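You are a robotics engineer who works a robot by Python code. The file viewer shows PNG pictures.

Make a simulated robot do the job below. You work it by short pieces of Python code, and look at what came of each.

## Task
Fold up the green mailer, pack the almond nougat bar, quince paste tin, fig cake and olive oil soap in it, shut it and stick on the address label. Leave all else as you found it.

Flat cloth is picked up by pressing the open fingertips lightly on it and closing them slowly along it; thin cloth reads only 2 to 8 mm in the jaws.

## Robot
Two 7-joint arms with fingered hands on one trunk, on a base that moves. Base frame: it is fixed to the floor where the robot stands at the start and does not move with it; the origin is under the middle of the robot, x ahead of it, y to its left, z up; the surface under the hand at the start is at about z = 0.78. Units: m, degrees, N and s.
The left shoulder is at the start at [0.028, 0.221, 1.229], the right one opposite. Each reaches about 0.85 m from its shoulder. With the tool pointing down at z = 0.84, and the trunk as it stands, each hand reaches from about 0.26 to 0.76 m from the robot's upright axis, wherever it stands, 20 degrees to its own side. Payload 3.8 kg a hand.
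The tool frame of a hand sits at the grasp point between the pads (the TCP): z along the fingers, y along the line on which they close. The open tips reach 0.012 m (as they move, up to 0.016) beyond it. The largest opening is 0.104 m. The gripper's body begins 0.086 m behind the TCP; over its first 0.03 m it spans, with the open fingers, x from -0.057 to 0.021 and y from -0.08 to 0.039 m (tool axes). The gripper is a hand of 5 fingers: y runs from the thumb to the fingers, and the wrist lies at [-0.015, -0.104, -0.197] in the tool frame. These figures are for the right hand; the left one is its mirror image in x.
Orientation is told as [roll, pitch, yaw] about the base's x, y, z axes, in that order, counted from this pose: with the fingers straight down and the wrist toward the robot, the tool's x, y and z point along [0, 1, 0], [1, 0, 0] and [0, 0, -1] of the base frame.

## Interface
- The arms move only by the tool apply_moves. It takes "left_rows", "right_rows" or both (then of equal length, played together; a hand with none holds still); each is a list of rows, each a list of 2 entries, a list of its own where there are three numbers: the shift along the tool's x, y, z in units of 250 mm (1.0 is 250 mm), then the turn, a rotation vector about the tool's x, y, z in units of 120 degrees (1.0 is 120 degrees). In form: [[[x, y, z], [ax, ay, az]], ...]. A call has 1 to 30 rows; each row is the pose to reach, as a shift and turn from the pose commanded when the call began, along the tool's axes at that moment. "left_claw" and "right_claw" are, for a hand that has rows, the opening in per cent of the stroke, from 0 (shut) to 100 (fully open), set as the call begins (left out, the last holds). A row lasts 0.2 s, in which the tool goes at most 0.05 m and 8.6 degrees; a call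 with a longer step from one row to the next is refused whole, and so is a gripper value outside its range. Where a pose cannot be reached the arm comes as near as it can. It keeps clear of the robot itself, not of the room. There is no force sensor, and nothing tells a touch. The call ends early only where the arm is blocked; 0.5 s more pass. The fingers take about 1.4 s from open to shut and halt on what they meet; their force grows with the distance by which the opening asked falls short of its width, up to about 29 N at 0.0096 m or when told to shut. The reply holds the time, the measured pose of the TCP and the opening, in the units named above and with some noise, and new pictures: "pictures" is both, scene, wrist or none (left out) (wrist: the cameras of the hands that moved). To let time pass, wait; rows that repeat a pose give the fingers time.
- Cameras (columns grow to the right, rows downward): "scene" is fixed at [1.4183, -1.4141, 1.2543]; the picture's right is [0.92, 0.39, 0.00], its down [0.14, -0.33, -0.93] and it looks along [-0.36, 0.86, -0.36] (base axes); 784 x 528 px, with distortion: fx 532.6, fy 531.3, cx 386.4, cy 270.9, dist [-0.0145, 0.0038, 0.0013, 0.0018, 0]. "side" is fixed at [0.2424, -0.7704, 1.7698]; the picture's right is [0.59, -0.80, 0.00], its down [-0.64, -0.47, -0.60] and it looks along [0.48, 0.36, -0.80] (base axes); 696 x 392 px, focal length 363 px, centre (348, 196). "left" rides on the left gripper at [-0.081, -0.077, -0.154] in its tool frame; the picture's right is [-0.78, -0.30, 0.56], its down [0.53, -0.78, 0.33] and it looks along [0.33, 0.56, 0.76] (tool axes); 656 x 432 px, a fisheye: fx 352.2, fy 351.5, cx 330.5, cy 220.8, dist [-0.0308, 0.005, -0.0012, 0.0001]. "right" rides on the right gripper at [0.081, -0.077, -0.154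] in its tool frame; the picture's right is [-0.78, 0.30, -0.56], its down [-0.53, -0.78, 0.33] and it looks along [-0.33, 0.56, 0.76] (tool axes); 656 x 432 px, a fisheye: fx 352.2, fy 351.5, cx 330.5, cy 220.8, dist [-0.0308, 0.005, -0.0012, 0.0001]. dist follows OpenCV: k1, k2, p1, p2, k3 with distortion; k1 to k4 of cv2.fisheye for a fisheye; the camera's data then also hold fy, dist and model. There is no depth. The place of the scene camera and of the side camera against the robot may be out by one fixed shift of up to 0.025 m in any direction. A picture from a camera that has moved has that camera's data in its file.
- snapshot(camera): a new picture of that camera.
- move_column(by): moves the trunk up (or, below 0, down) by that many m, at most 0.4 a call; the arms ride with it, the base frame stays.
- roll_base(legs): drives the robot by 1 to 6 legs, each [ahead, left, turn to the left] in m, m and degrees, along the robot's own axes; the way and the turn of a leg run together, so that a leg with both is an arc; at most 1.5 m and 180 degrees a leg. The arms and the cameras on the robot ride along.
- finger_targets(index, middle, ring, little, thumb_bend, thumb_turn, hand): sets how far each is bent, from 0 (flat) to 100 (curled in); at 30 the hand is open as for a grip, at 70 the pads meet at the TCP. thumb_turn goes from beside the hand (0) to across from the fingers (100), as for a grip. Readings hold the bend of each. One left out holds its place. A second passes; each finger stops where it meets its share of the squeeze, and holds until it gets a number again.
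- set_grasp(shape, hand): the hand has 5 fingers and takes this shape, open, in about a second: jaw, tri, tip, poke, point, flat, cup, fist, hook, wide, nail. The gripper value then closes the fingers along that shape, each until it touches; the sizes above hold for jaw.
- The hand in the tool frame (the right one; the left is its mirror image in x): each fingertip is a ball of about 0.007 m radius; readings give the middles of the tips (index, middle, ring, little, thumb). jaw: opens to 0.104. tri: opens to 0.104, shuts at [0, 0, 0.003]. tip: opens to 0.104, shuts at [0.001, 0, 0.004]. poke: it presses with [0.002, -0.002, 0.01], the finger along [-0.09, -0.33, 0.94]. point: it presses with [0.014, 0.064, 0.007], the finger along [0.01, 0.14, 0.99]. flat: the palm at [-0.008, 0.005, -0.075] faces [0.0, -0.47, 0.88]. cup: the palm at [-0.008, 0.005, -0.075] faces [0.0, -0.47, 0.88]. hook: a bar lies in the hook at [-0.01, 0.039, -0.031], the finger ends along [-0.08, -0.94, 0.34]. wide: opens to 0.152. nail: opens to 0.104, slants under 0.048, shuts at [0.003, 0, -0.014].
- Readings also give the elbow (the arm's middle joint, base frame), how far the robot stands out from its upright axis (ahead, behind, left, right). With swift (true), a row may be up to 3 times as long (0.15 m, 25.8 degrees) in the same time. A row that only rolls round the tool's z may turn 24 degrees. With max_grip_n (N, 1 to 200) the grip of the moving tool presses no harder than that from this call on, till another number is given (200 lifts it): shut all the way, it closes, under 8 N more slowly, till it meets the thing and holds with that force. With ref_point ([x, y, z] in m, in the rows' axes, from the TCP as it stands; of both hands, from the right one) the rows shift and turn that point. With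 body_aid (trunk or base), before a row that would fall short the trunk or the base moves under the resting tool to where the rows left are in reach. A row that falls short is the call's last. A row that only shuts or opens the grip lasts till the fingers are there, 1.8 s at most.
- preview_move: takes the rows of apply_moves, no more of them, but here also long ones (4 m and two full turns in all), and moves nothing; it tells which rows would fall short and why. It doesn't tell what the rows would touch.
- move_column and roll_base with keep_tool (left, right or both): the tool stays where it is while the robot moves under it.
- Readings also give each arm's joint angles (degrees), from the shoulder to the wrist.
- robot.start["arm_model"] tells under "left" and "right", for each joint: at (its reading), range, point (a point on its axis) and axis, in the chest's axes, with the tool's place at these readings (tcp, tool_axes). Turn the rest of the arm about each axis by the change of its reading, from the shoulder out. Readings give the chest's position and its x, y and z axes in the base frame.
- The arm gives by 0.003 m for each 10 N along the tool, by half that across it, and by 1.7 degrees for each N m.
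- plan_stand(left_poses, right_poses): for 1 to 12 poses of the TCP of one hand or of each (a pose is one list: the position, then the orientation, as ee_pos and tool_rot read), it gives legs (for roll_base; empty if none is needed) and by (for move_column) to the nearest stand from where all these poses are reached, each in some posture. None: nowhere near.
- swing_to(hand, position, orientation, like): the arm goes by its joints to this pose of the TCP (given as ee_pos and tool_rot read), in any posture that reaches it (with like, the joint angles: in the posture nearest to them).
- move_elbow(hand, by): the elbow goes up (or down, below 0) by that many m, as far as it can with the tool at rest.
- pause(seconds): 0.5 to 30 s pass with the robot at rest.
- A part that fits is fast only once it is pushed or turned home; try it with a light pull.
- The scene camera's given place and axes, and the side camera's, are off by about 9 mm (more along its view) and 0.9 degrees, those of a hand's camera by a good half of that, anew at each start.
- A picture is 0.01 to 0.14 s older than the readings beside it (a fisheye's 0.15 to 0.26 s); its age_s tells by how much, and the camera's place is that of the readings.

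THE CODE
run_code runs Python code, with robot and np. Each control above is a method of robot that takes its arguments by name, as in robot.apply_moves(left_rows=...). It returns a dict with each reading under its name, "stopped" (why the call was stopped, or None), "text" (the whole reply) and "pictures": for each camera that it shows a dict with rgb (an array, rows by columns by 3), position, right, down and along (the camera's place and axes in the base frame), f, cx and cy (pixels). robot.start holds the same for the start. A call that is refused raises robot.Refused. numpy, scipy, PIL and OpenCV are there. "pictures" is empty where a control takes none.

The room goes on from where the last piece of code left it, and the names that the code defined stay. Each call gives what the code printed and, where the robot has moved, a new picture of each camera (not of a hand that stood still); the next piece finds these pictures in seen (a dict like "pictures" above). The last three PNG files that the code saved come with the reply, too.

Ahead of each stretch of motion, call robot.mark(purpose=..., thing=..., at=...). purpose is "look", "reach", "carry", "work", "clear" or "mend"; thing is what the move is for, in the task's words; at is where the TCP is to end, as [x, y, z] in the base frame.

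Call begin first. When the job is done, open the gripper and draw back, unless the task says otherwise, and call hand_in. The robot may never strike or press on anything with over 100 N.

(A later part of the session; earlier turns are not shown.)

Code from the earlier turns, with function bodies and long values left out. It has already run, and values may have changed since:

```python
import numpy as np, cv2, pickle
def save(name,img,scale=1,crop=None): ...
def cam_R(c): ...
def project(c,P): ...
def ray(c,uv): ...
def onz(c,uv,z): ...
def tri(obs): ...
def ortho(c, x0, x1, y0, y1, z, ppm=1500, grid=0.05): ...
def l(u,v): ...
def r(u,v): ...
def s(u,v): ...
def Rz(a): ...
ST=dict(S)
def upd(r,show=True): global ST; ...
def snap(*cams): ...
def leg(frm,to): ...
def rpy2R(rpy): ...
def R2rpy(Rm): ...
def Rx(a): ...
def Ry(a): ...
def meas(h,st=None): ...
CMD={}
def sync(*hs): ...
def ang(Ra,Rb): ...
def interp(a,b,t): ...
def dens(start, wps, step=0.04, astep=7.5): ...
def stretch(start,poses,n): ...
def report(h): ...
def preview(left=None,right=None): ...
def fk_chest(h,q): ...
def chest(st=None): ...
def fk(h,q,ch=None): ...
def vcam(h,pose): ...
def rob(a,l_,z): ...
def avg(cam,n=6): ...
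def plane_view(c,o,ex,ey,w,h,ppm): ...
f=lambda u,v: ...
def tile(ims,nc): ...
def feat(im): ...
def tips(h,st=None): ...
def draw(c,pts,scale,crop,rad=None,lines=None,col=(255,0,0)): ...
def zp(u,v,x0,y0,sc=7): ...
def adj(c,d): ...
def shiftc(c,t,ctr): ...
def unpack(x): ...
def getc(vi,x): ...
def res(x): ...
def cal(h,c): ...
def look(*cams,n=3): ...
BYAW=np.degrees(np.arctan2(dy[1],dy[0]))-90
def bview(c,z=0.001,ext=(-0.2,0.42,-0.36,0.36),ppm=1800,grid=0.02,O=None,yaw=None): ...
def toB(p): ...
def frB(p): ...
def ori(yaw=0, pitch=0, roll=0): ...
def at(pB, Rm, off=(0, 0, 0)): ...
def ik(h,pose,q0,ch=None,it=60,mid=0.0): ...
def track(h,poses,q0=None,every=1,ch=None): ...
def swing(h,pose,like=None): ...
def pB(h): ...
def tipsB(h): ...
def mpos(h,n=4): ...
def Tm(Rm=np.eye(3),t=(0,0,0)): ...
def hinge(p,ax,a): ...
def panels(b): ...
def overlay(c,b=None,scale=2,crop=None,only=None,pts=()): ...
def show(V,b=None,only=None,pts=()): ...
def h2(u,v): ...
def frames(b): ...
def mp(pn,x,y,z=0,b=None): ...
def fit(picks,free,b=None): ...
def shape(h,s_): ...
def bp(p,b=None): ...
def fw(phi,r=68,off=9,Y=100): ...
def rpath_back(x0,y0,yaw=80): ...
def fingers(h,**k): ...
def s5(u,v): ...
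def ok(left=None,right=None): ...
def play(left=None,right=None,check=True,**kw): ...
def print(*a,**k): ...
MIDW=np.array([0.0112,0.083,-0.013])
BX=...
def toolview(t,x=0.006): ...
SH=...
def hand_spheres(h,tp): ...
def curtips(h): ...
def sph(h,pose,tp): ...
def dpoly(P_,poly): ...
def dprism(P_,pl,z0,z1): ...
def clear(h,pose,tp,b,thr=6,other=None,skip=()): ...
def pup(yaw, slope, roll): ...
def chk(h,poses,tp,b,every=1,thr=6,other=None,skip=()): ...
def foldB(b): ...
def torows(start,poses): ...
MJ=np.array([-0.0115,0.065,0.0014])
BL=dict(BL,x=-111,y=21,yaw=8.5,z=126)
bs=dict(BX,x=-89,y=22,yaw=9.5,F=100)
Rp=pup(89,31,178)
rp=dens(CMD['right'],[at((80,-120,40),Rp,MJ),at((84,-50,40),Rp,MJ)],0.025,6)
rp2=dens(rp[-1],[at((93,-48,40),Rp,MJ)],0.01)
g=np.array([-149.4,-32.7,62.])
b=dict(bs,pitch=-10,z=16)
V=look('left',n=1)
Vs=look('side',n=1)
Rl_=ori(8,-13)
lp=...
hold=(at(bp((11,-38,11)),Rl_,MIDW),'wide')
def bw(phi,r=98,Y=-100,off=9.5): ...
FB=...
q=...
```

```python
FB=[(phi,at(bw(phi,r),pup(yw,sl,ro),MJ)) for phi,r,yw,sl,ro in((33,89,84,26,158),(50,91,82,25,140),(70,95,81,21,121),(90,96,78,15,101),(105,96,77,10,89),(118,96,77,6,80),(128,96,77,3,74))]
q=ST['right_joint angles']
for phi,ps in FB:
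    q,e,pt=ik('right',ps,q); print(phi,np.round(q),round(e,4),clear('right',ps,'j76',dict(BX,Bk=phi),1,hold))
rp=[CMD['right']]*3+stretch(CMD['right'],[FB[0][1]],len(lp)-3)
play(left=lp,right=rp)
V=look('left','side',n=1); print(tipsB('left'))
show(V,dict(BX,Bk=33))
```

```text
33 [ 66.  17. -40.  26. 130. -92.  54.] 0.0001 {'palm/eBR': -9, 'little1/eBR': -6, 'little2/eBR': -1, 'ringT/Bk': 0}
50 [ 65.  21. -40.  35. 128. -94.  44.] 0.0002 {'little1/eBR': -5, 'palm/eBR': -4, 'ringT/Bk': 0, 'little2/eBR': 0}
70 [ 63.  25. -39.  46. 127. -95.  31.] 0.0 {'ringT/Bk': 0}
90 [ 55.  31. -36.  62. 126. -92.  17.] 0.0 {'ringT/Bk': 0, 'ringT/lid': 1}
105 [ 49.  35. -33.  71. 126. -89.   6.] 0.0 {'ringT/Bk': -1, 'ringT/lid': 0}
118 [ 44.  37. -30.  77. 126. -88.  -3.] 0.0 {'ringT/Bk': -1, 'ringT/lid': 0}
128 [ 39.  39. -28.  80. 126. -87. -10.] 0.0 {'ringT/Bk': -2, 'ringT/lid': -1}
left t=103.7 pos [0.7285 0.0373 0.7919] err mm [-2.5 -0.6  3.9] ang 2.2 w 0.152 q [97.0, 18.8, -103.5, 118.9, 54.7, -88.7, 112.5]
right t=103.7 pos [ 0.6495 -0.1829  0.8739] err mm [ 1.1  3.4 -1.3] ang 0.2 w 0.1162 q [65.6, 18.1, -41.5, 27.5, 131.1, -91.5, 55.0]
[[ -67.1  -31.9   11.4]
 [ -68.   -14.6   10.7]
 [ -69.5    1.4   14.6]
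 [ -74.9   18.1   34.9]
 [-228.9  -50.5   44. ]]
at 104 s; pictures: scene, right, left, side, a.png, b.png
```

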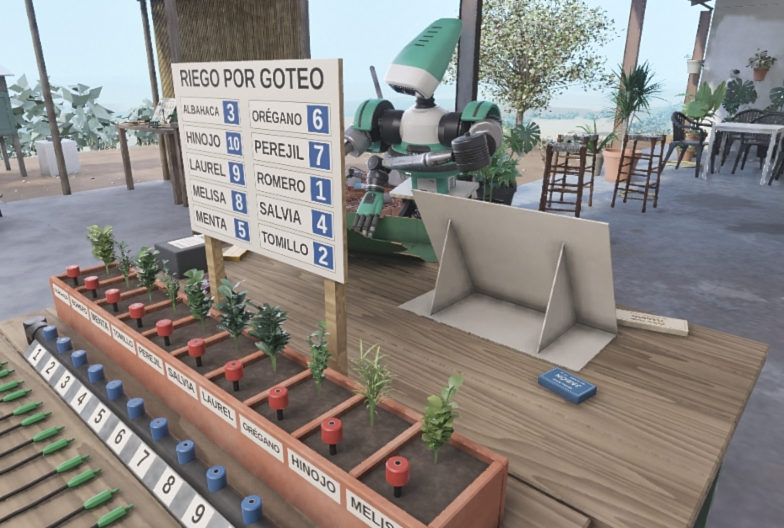

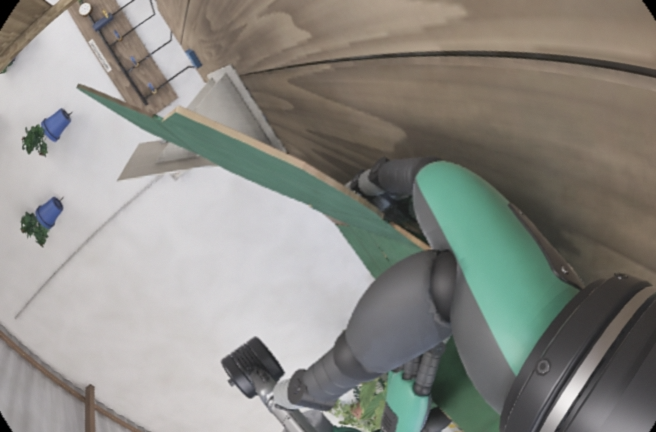

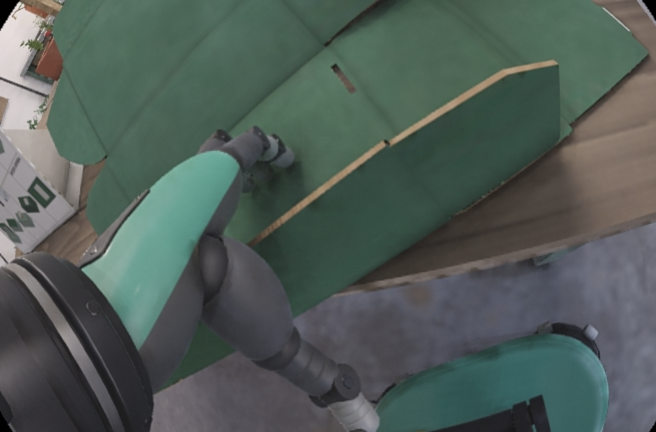

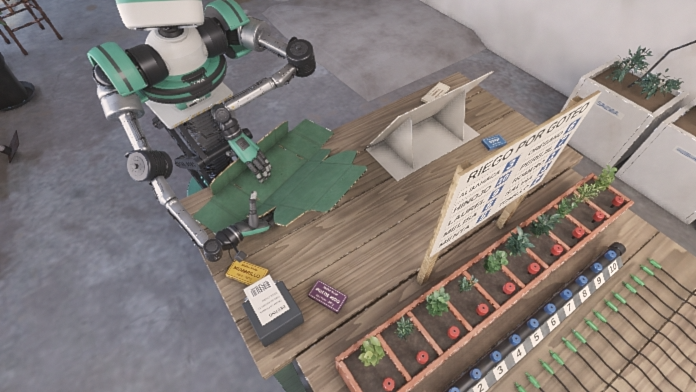

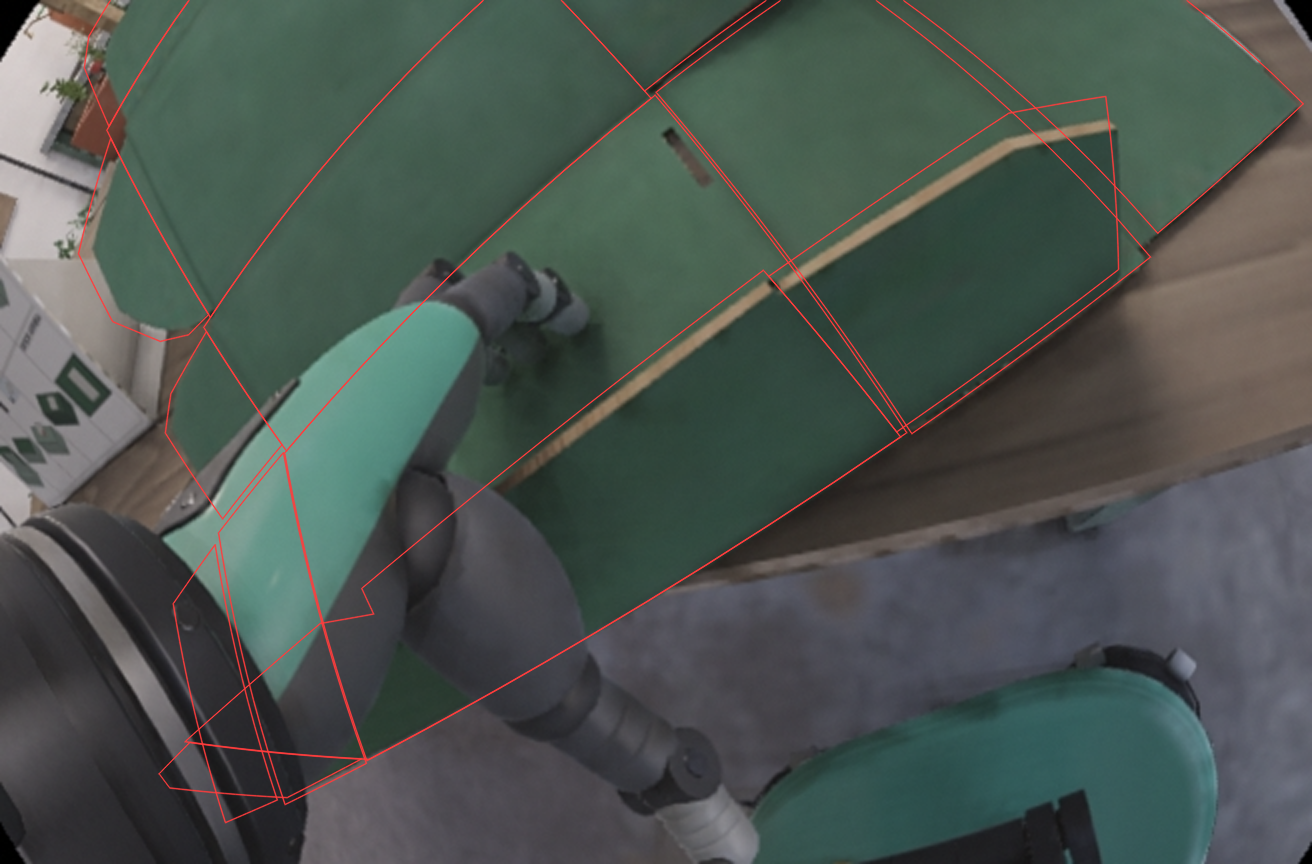

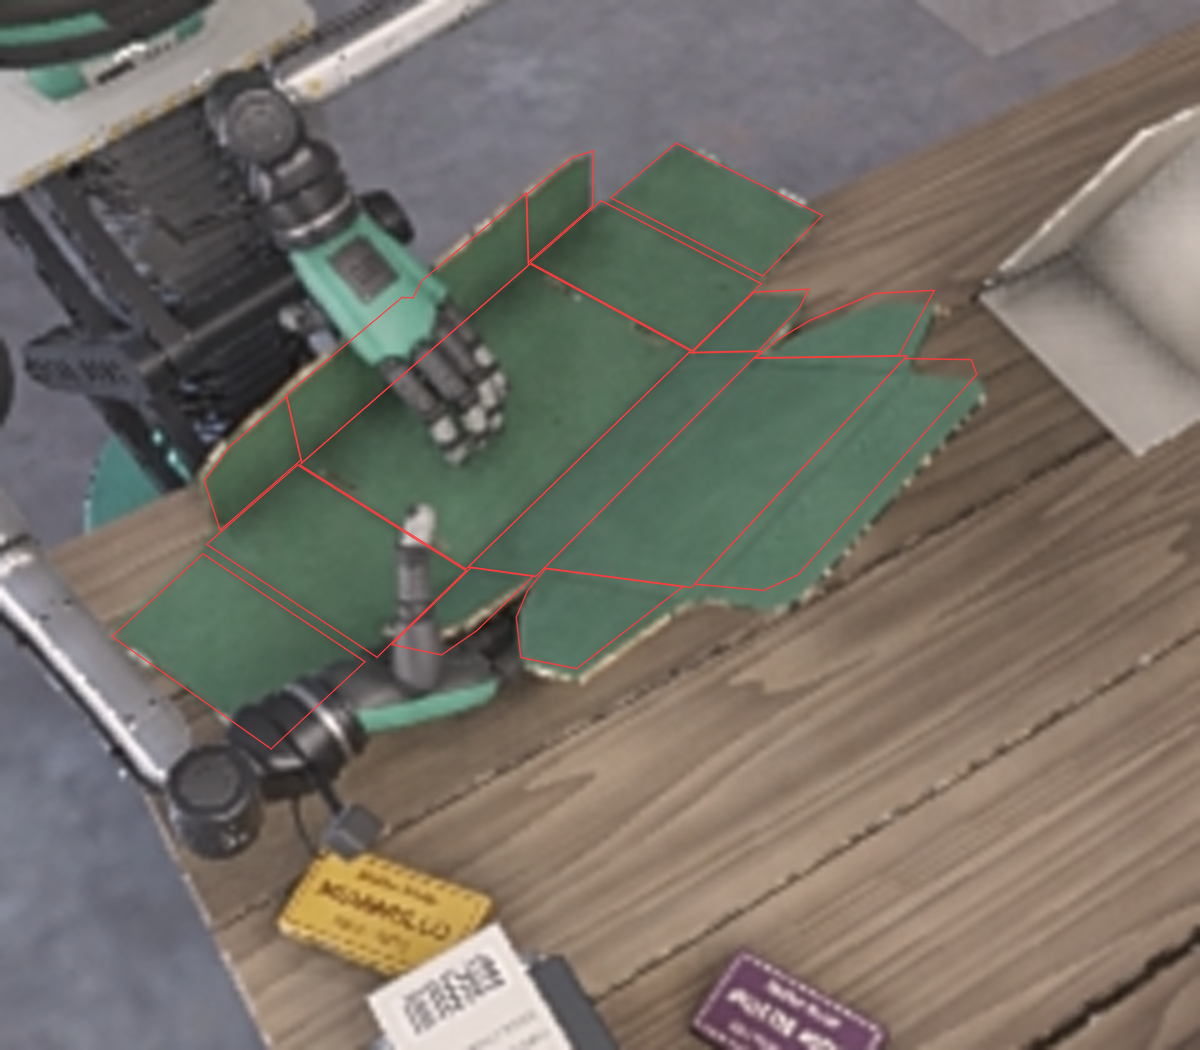

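```python
rp=dens(CMD['right'],[p for _,p in FB[1:5]],0.014,7)
robot.mark(purpose='work',thing='green mailer back wall',at=rp[-1][0].tolist())
play(right=rp)
V=look('right','side','scene',n=2); print(tipsB('left'),ST['right_bend'])
show(V,dict(BX,Bk=104))
```

```text
right t=106.8 pos [ 0.6414 -0.049   0.8994] err mm [0.3 4.1 2.3] ang 0.6 w 0.1158 q [48.7, 35.7, -32.6, 72.4, 126.2, -89.1, 6.4]
[[ -67.1  -31.7   11.9]
 [ -68.6  -15.1   11.5]
 [ -69.5    1.6   15.1]
 [ -74.9   18.3   35.4]
 [-229.1  -50.1   43.9]] [28.0, 27.0, 26.0, 23.0, 16.0, 97.0]
at 107 s; pictures: scene, right, side, a.png, b.png, c.png
```

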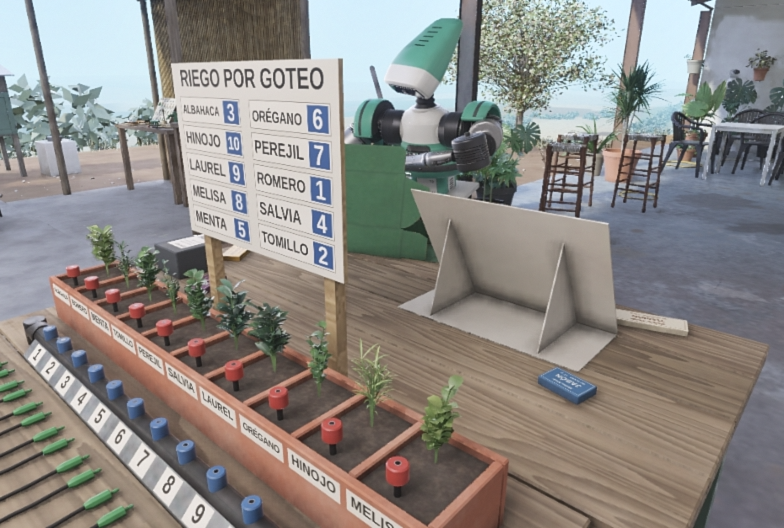

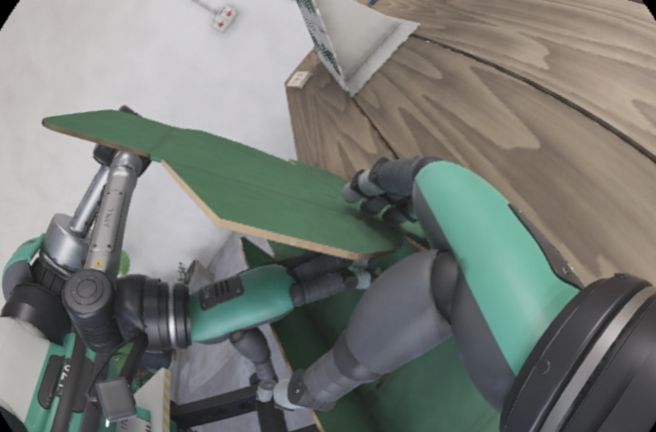

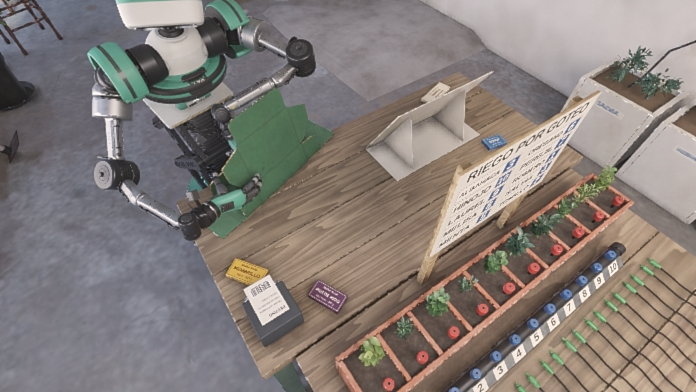

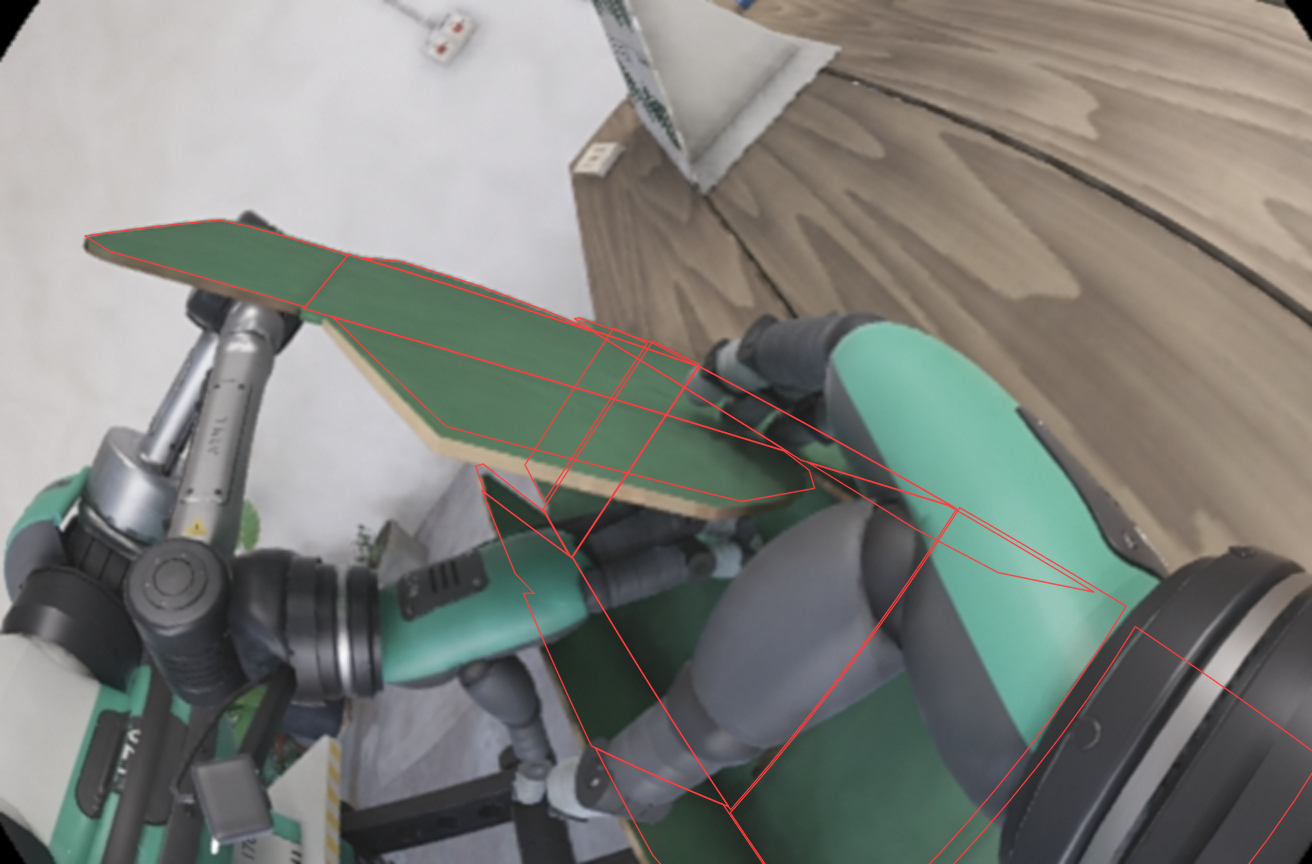

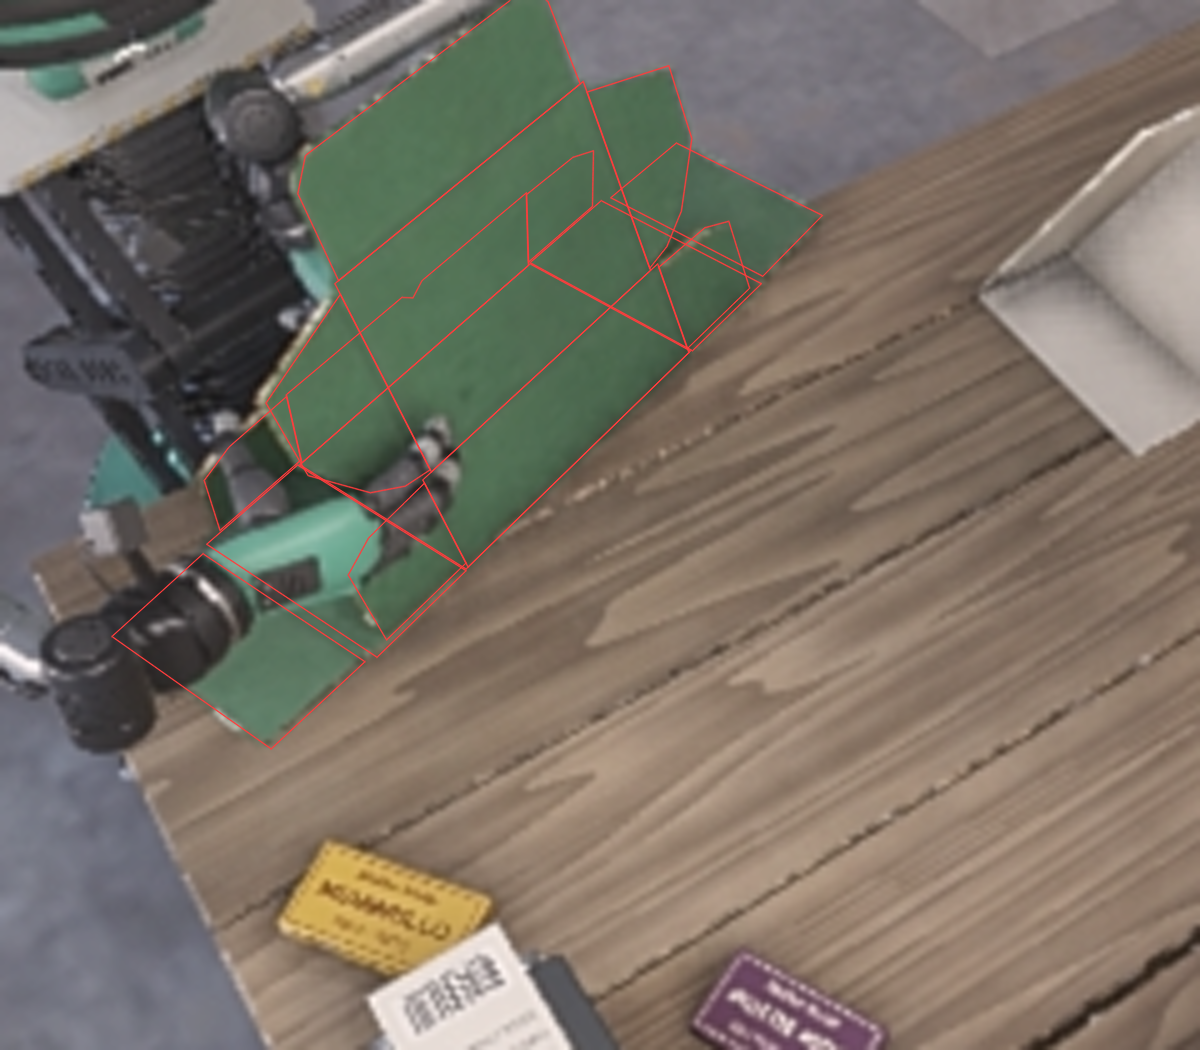

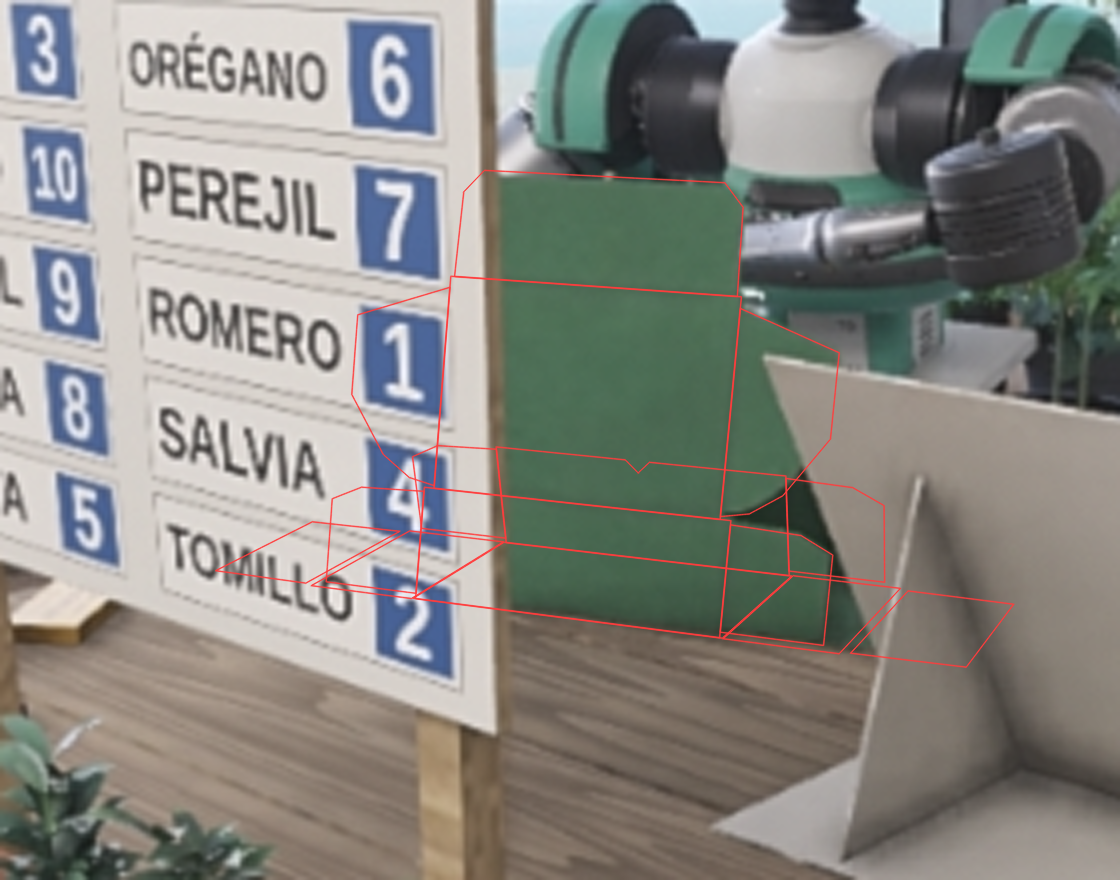

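```python
def armpts(h,q=None):
    p,Rm,pt,ax=fk(h,ST[h+'_joint angles'] if q is None else q); pt=toB(pt)*1000
    P_=[pt[3]+(pt[5]-pt[3])*t for t in np.linspace(0,1,25)]; r_=[45 if i<3 else 22 for i in range(25)]
    a=ax[5]@Rz(BYAW)
    P_+=[pt[5]+a*d for d in(-15,0,15)]; r_+=[32]*3
    return np.array(P_),np.array(r_,float),pt
P_,r_,pt=armpts('left'); print(pt[3].round(),pt[5].round())
for phi in(118,122,125,128,131):
    pn=panels(dict(BX,Bk=phi)); d=np.min([dpoly(P_,pn[k]) for k in('tuck','lid','dL')],0)-r_
    print(phi,d.min().round(),d.argmin(),d[-3:].min().round(),clear('left',meas('left'),curtips('left'),dict(BX,Bk=phi),12,skip=('base','table')))
```

```text
[-181.  287.  295.] [-217.  -33.  227.]
118 13.0 12 40.0 {'palm/F': 7}
122 -6.0 13 19.0 {'palm/F': 7}
125 -21.0 14 3.0 {'wrist/tuck': 0, 'palm/F': 7}
128 -21.0 17 -13.0 {'wrist/tuck': -16, 'palm/F': 7, 'middle1/Bk': 9, 'middle2/Bk': 9, 'middle1/lid': 9, 'middle2/lid': 9, 'flange/tuck': 10}
131 -29.0 25 -29.0 {'wrist/tuck': -32, 'flange/tuck': -4, 'middle1/lid': 4, 'middle2/lid': 4, 'flange/lid': 4, 'middle1/Bk': 5, 'middle2/Bk': 5, 'palm/F': 7, 'ring2/lid': 8, 'palm/lid': 8, 'ring1/lid': 8, 'ring2/Bk': 9, 'ring1/Bk': 9}
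at 107 s; pictures: none, as the robot has not moved
```

```python
def nullwalk(h,q,step,n):
    out=[]; q=np.array(q,float); pose=fk(h,q)[:2]
    for _ in range(n):
        p,Rm,pt,ax=fk(h,q); J=np.vstack([np.cross(ax,p-pt).T,0.3*ax.T]); v=np.linalg.svd(J)[2][-1]
        dz=fk(h,q+v)[2][3][2]-pt[3][2]; v=v*np.sign(dz)*np.sign(step)
        q,e,_=ik(h,pose,q+v*abs(step)); out.append(q)
    return out
for q in nullwalk('left',ST['left_joint angles'],-8,7):
    P_,r_,pt=armpts('left',q)
    print(q.round(),pt[3].round(),[(np.min([dpoly(P_,panels(dict(BX,Bk=phi))[k]) for k in('tuck','lid','dL')],0)-r_)[:25].min().round() for phi in(124,126,128)])
```

```text
[  92.   20. -100.  119.   52.  -92.  110.] [-185.  291.  274.] [np.float64(-12.0), np.float64(-20.0), np.float64(-21.0)]
[ 87.  20. -96. 119.  49. -95. 107.] [-190.  294.  253.] [np.float64(-5.0), np.float64(-14.0), np.float64(-20.0)]
[ 83.  21. -92. 119.  45. -98. 105.] [-196.  296.  232.] [np.float64(2.0), np.float64(-7.0), np.float64(-17.0)]
[  78.   21.  -88.  119.   42. -101.  102.] [-204.  296.  212.] [np.float64(10.0), np.float64(1.0), np.float64(-9.0)]
[  73.   20.  -85.  119.   39. -104.   99.] [-213.  294.  193.] [np.float64(18.0), np.float64(9.0), np.float64(-1.0)]
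[  69.   20.  -81.  119.   35. -106.   95.] [-222.  292.  174.] [np.float64(26.0), np.float64(17.0), np.float64(7.0)]
[  64.   19.  -77.  119.   31. -108.   92.] [-233.  288.  157.] [np.float64(32.0), np.float64(21.0), np.float64(10.0)]
at 107 s; pictures: none, as the robot has not moved
```

```python
r_=upd(robot.move_elbow(hand='left',by=-0.10)); report('left'); print(tipsB('left')[:3],toB(ST['left_elbow']))
FB2=[at(bw(phi,r),pup(yw,sl,ro),MJ) for phi,r,yw,sl,ro in((112,95,78,8,84),(119,94,78,6,78),(124,93,79,4,75),(127,93,79,3,73))]
print([clear('right',p,'j76',dict(BX,Bk=a),1) for p,a in zip(FB2,(112,119,124,127))])
rp=dens(CMD['right'],FB2,0.008,5)
robot.mark(purpose='work',thing='green mailer back wall',at=rp[-1][0].tolist())
play(right=rp)
V=look('right','side',n=2); print(tipsB('left')[:3],ST['right_bend'])
show(V,dict(BX,Bk=126))
```

```text
left t=108.1 pos [0.729  0.0372 0.7924] err mm [-2.  -0.7  4.4] ang 2.3 w 0.152 q [72.8, 20.4, -84.2, 118.9, 38.2, -103.7, 98.4]
[[-67.1 -31.3  12. ]
 [-67.7 -15.1  11.3]
 [-69.5   2.   15.2]] [-0.2115  0.296   0.1892]
[{'ringT/Bk': -1, 'ringT/lid': 0}, {'ringT/Bk': -1, 'ringT/lid': 1}, {'ringT/Bk': -1}, {'ringT/Bk': -2, 'thumbT/eFR': -1}]
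right t=110.0 pos [ 0.6363 -0.0163  0.8684] err mm [-0.2  3.   1.9] ang 0.5 w 0.1155 q [42.2, 37.9, -30.2, 77.5, 125.9, -89.1, -12.4]
[[-66.6 -31.9  12.1]
 [-68.2 -14.8  10.8]
 [-69.    1.4  15.2]] [28.0, 27.0, 26.0, 23.0, 16.0, 97.0]
at 110 s; pictures: scene, right, side, a.png, b.png
```

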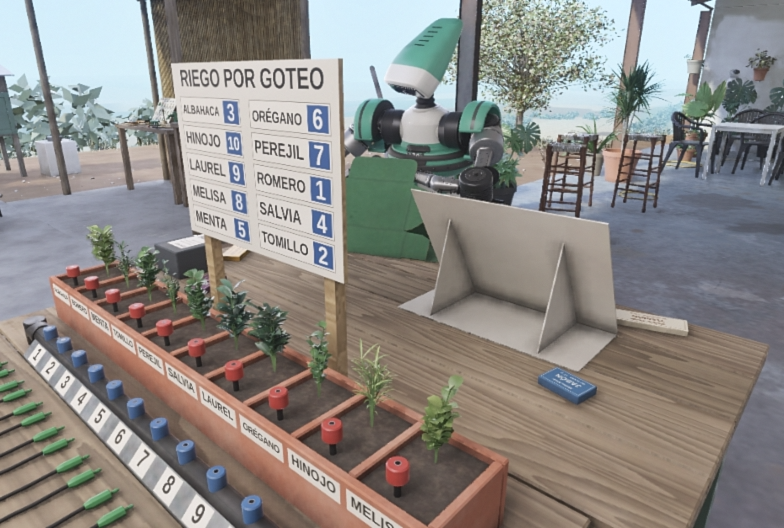

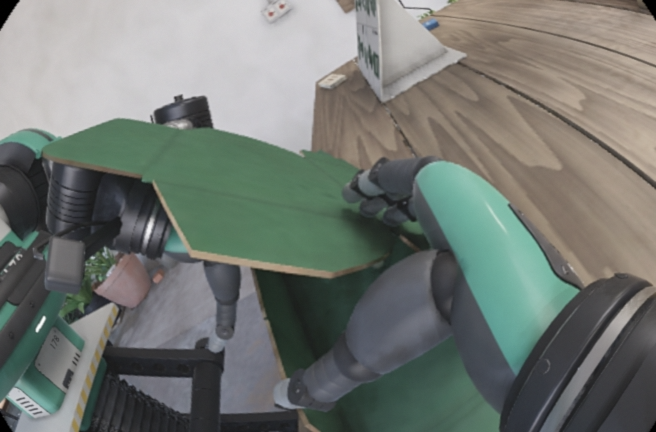

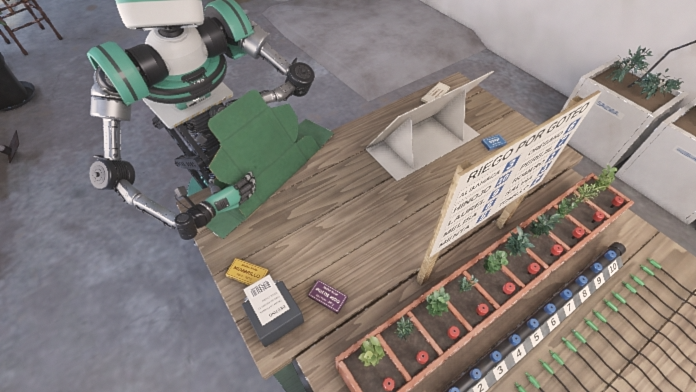

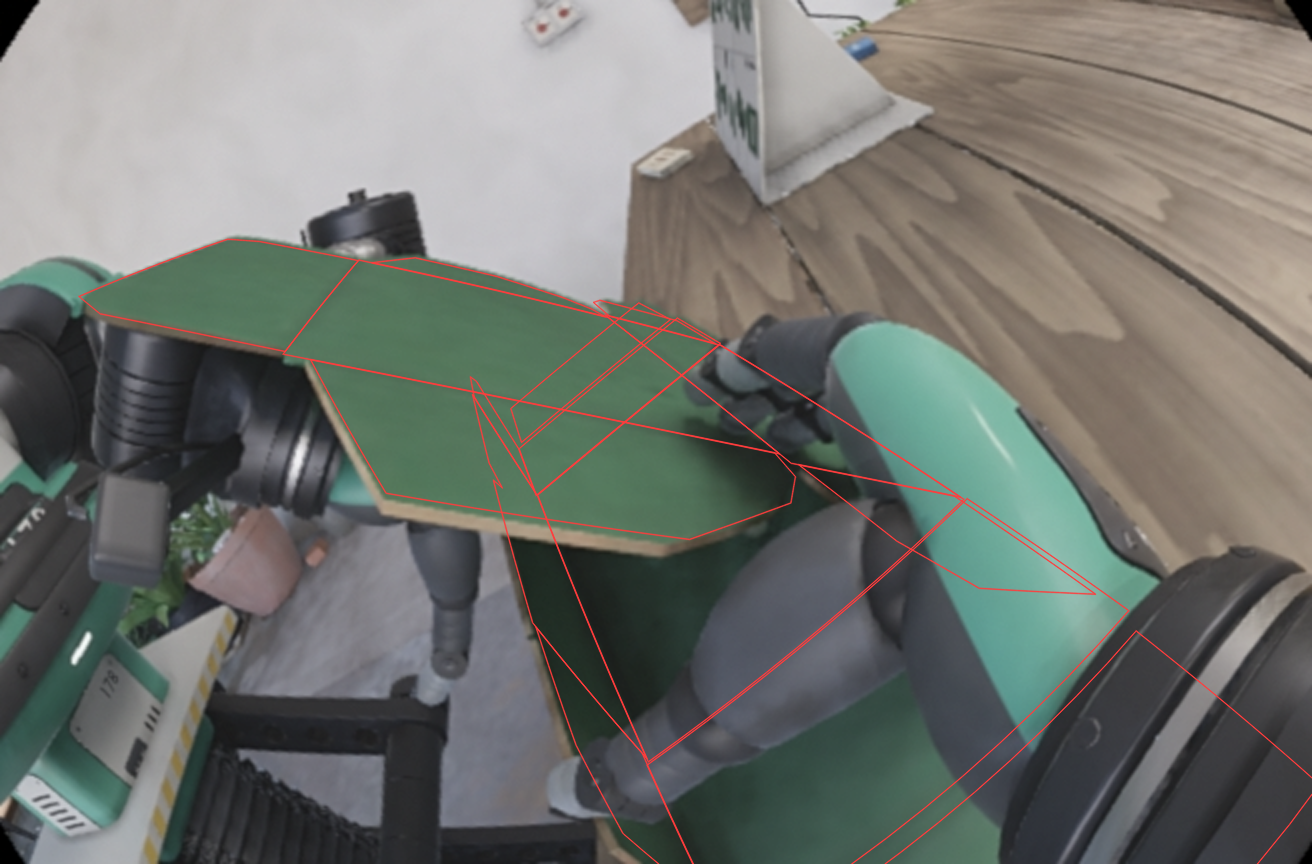

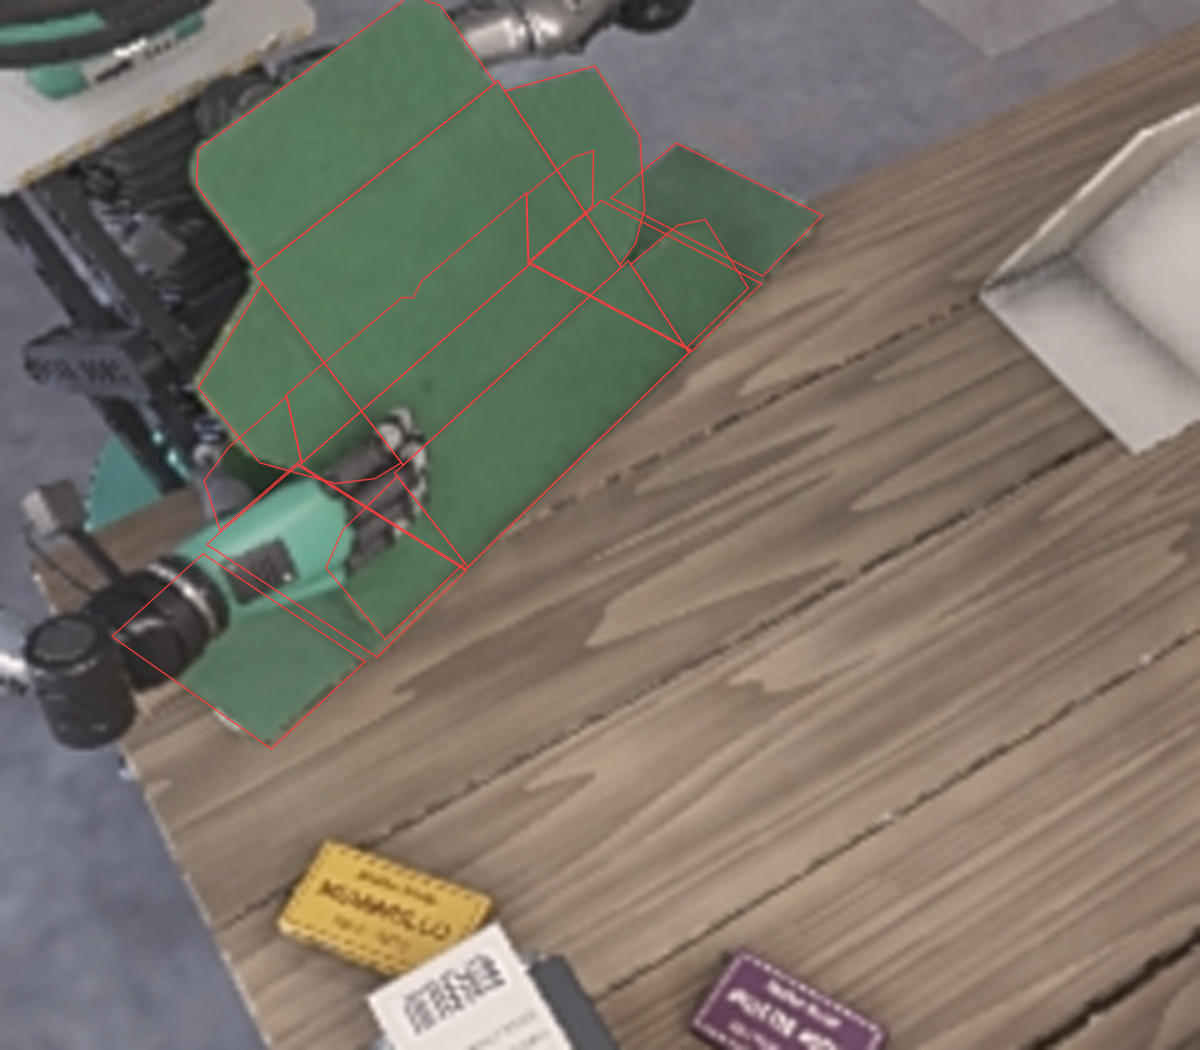

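```python
def axes(z,y,b=None):
    b=b or BX; z=np.array(z,float); z/=np.linalg.norm(z); y=np.array(y,float); y-=z*(y@z); y/=np.linalg.norm(y)
    return Rz(BYAW)@Rz(b['yaw'])@np.array([np.cross(y,z),y,z]).T
def Rear(s_,tilt=25,b=None): return axes((0,-s_*np.cos(np.radians(tilt)),-np.sin(np.radians(tilt))),(1,0,0),b)
rp1=dens(CMD['right'],[at(bw(110,96),pup(76,9,84),MJ),at(bw(92,96),pup(72,12,92),MJ),at(bw(76,96,Y=-108),pup(68,15,98),MJ)],0.02,7)
rp2=dens(rp1[-1],[at(bp((112,-175,85)),pup(55,18,95),MJ),at(bp((12,-215,70)),Rear(-1))],0.03,8)
bb=dict(BX,Bk=85,eBR=10)
chk('right',rp2,'j76',bb,thr=4); print(clear('right',rp2[-1],'wide',bb,15))
robot.mark(purpose='clear',thing='green mailer back wall',at=rp2[-1][0].tolist())
play(right=rp1)
V=look('right','side',n=2)
show(V,bb)
```

```text
{}
right t=112.4 pos [ 0.6444 -0.0971  0.9033] err mm [-0.1  2.   1.5] ang 0.4 w 0.1152 q [50.7, 34.6, -33.3, 69.1, 125.0, -81.4, 18.2]
at 112 s; pictures: scene, right, side, a.png, b.png
```

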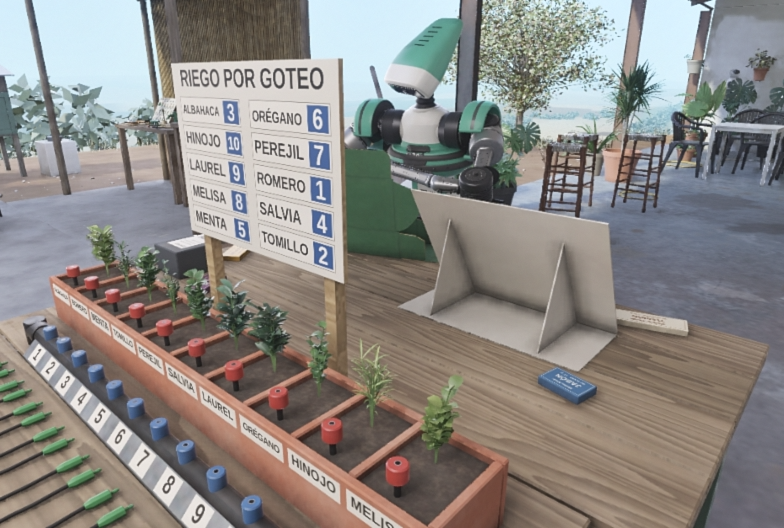

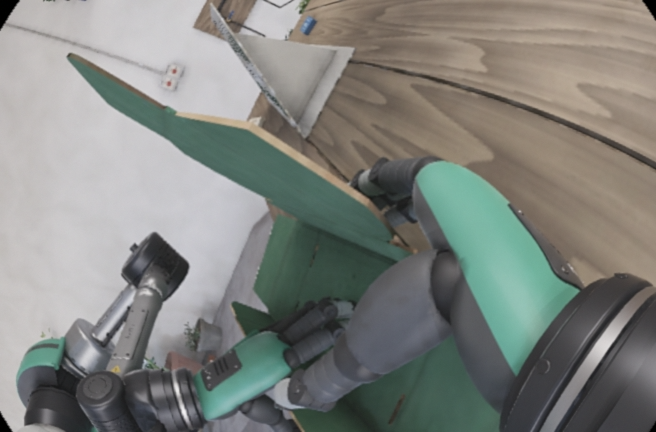

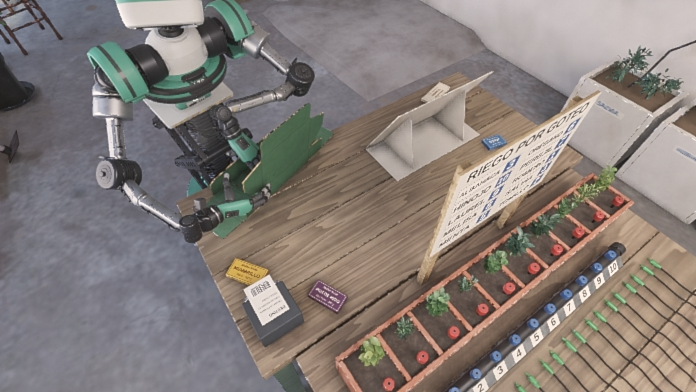

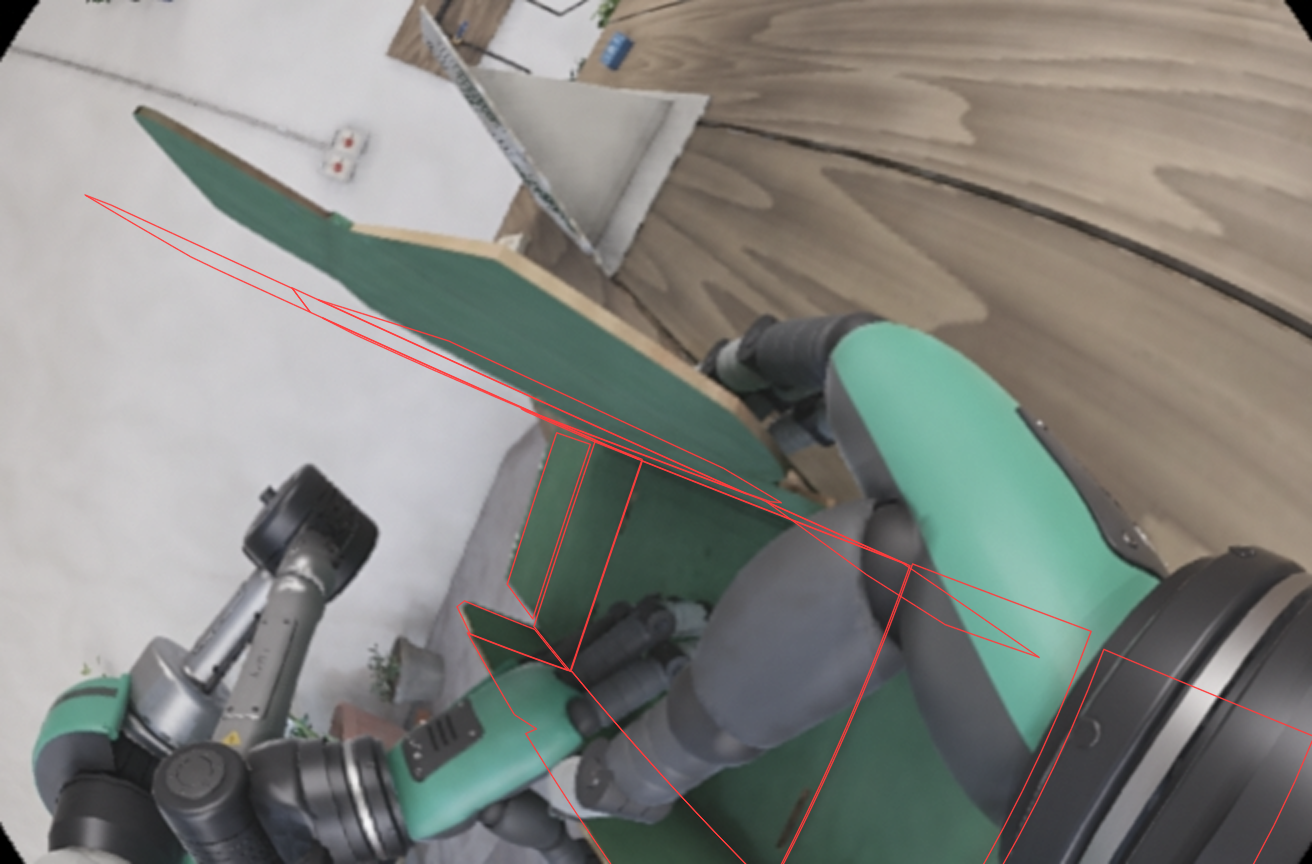

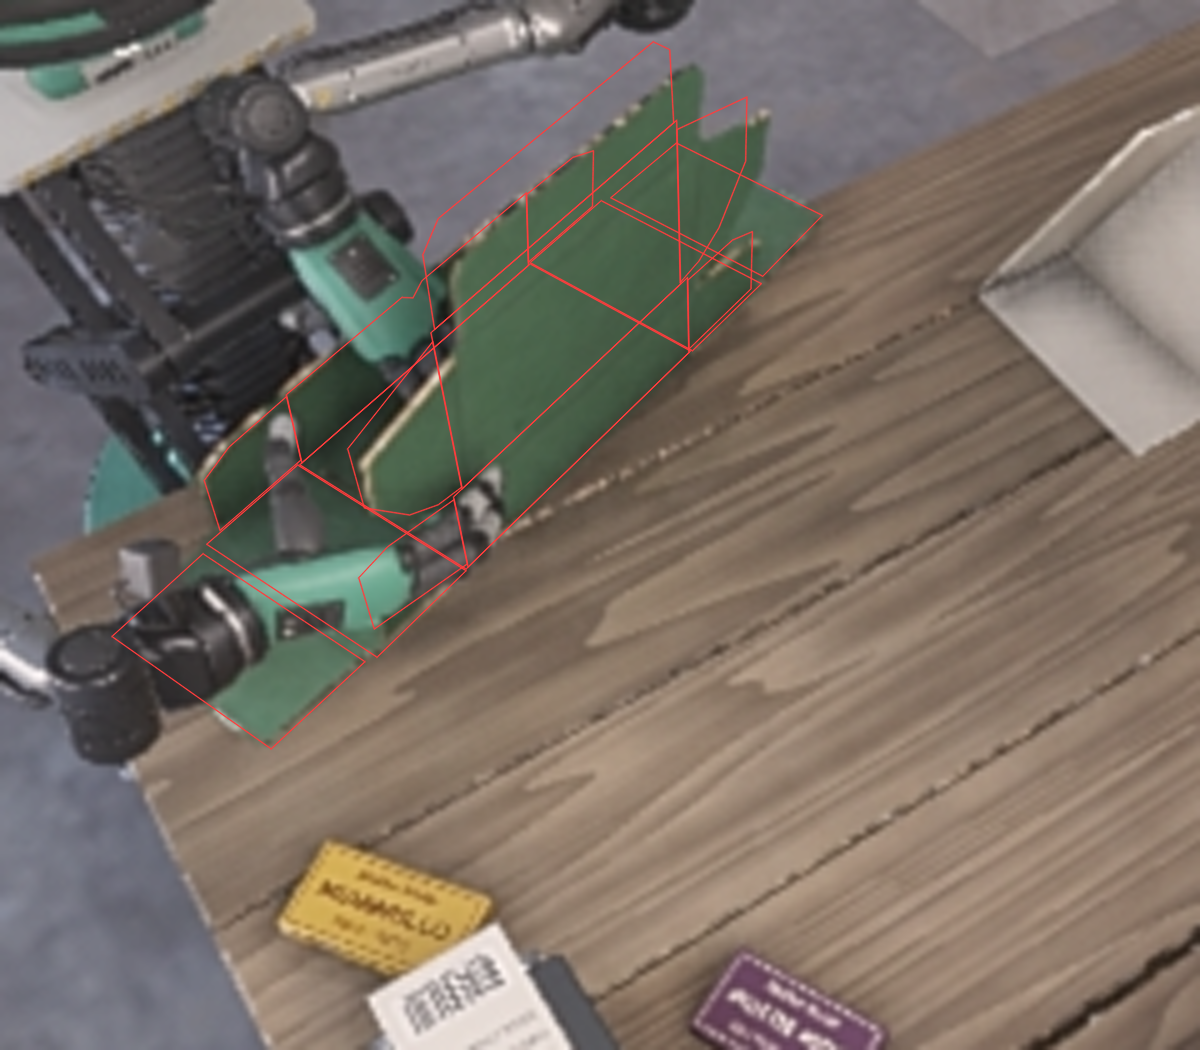

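```python
import inspect
BX['Bk']=78
V=look('left','right','side')
show(V)
```

```text
at 112 s; pictures: a.png, b.png, c.png
```

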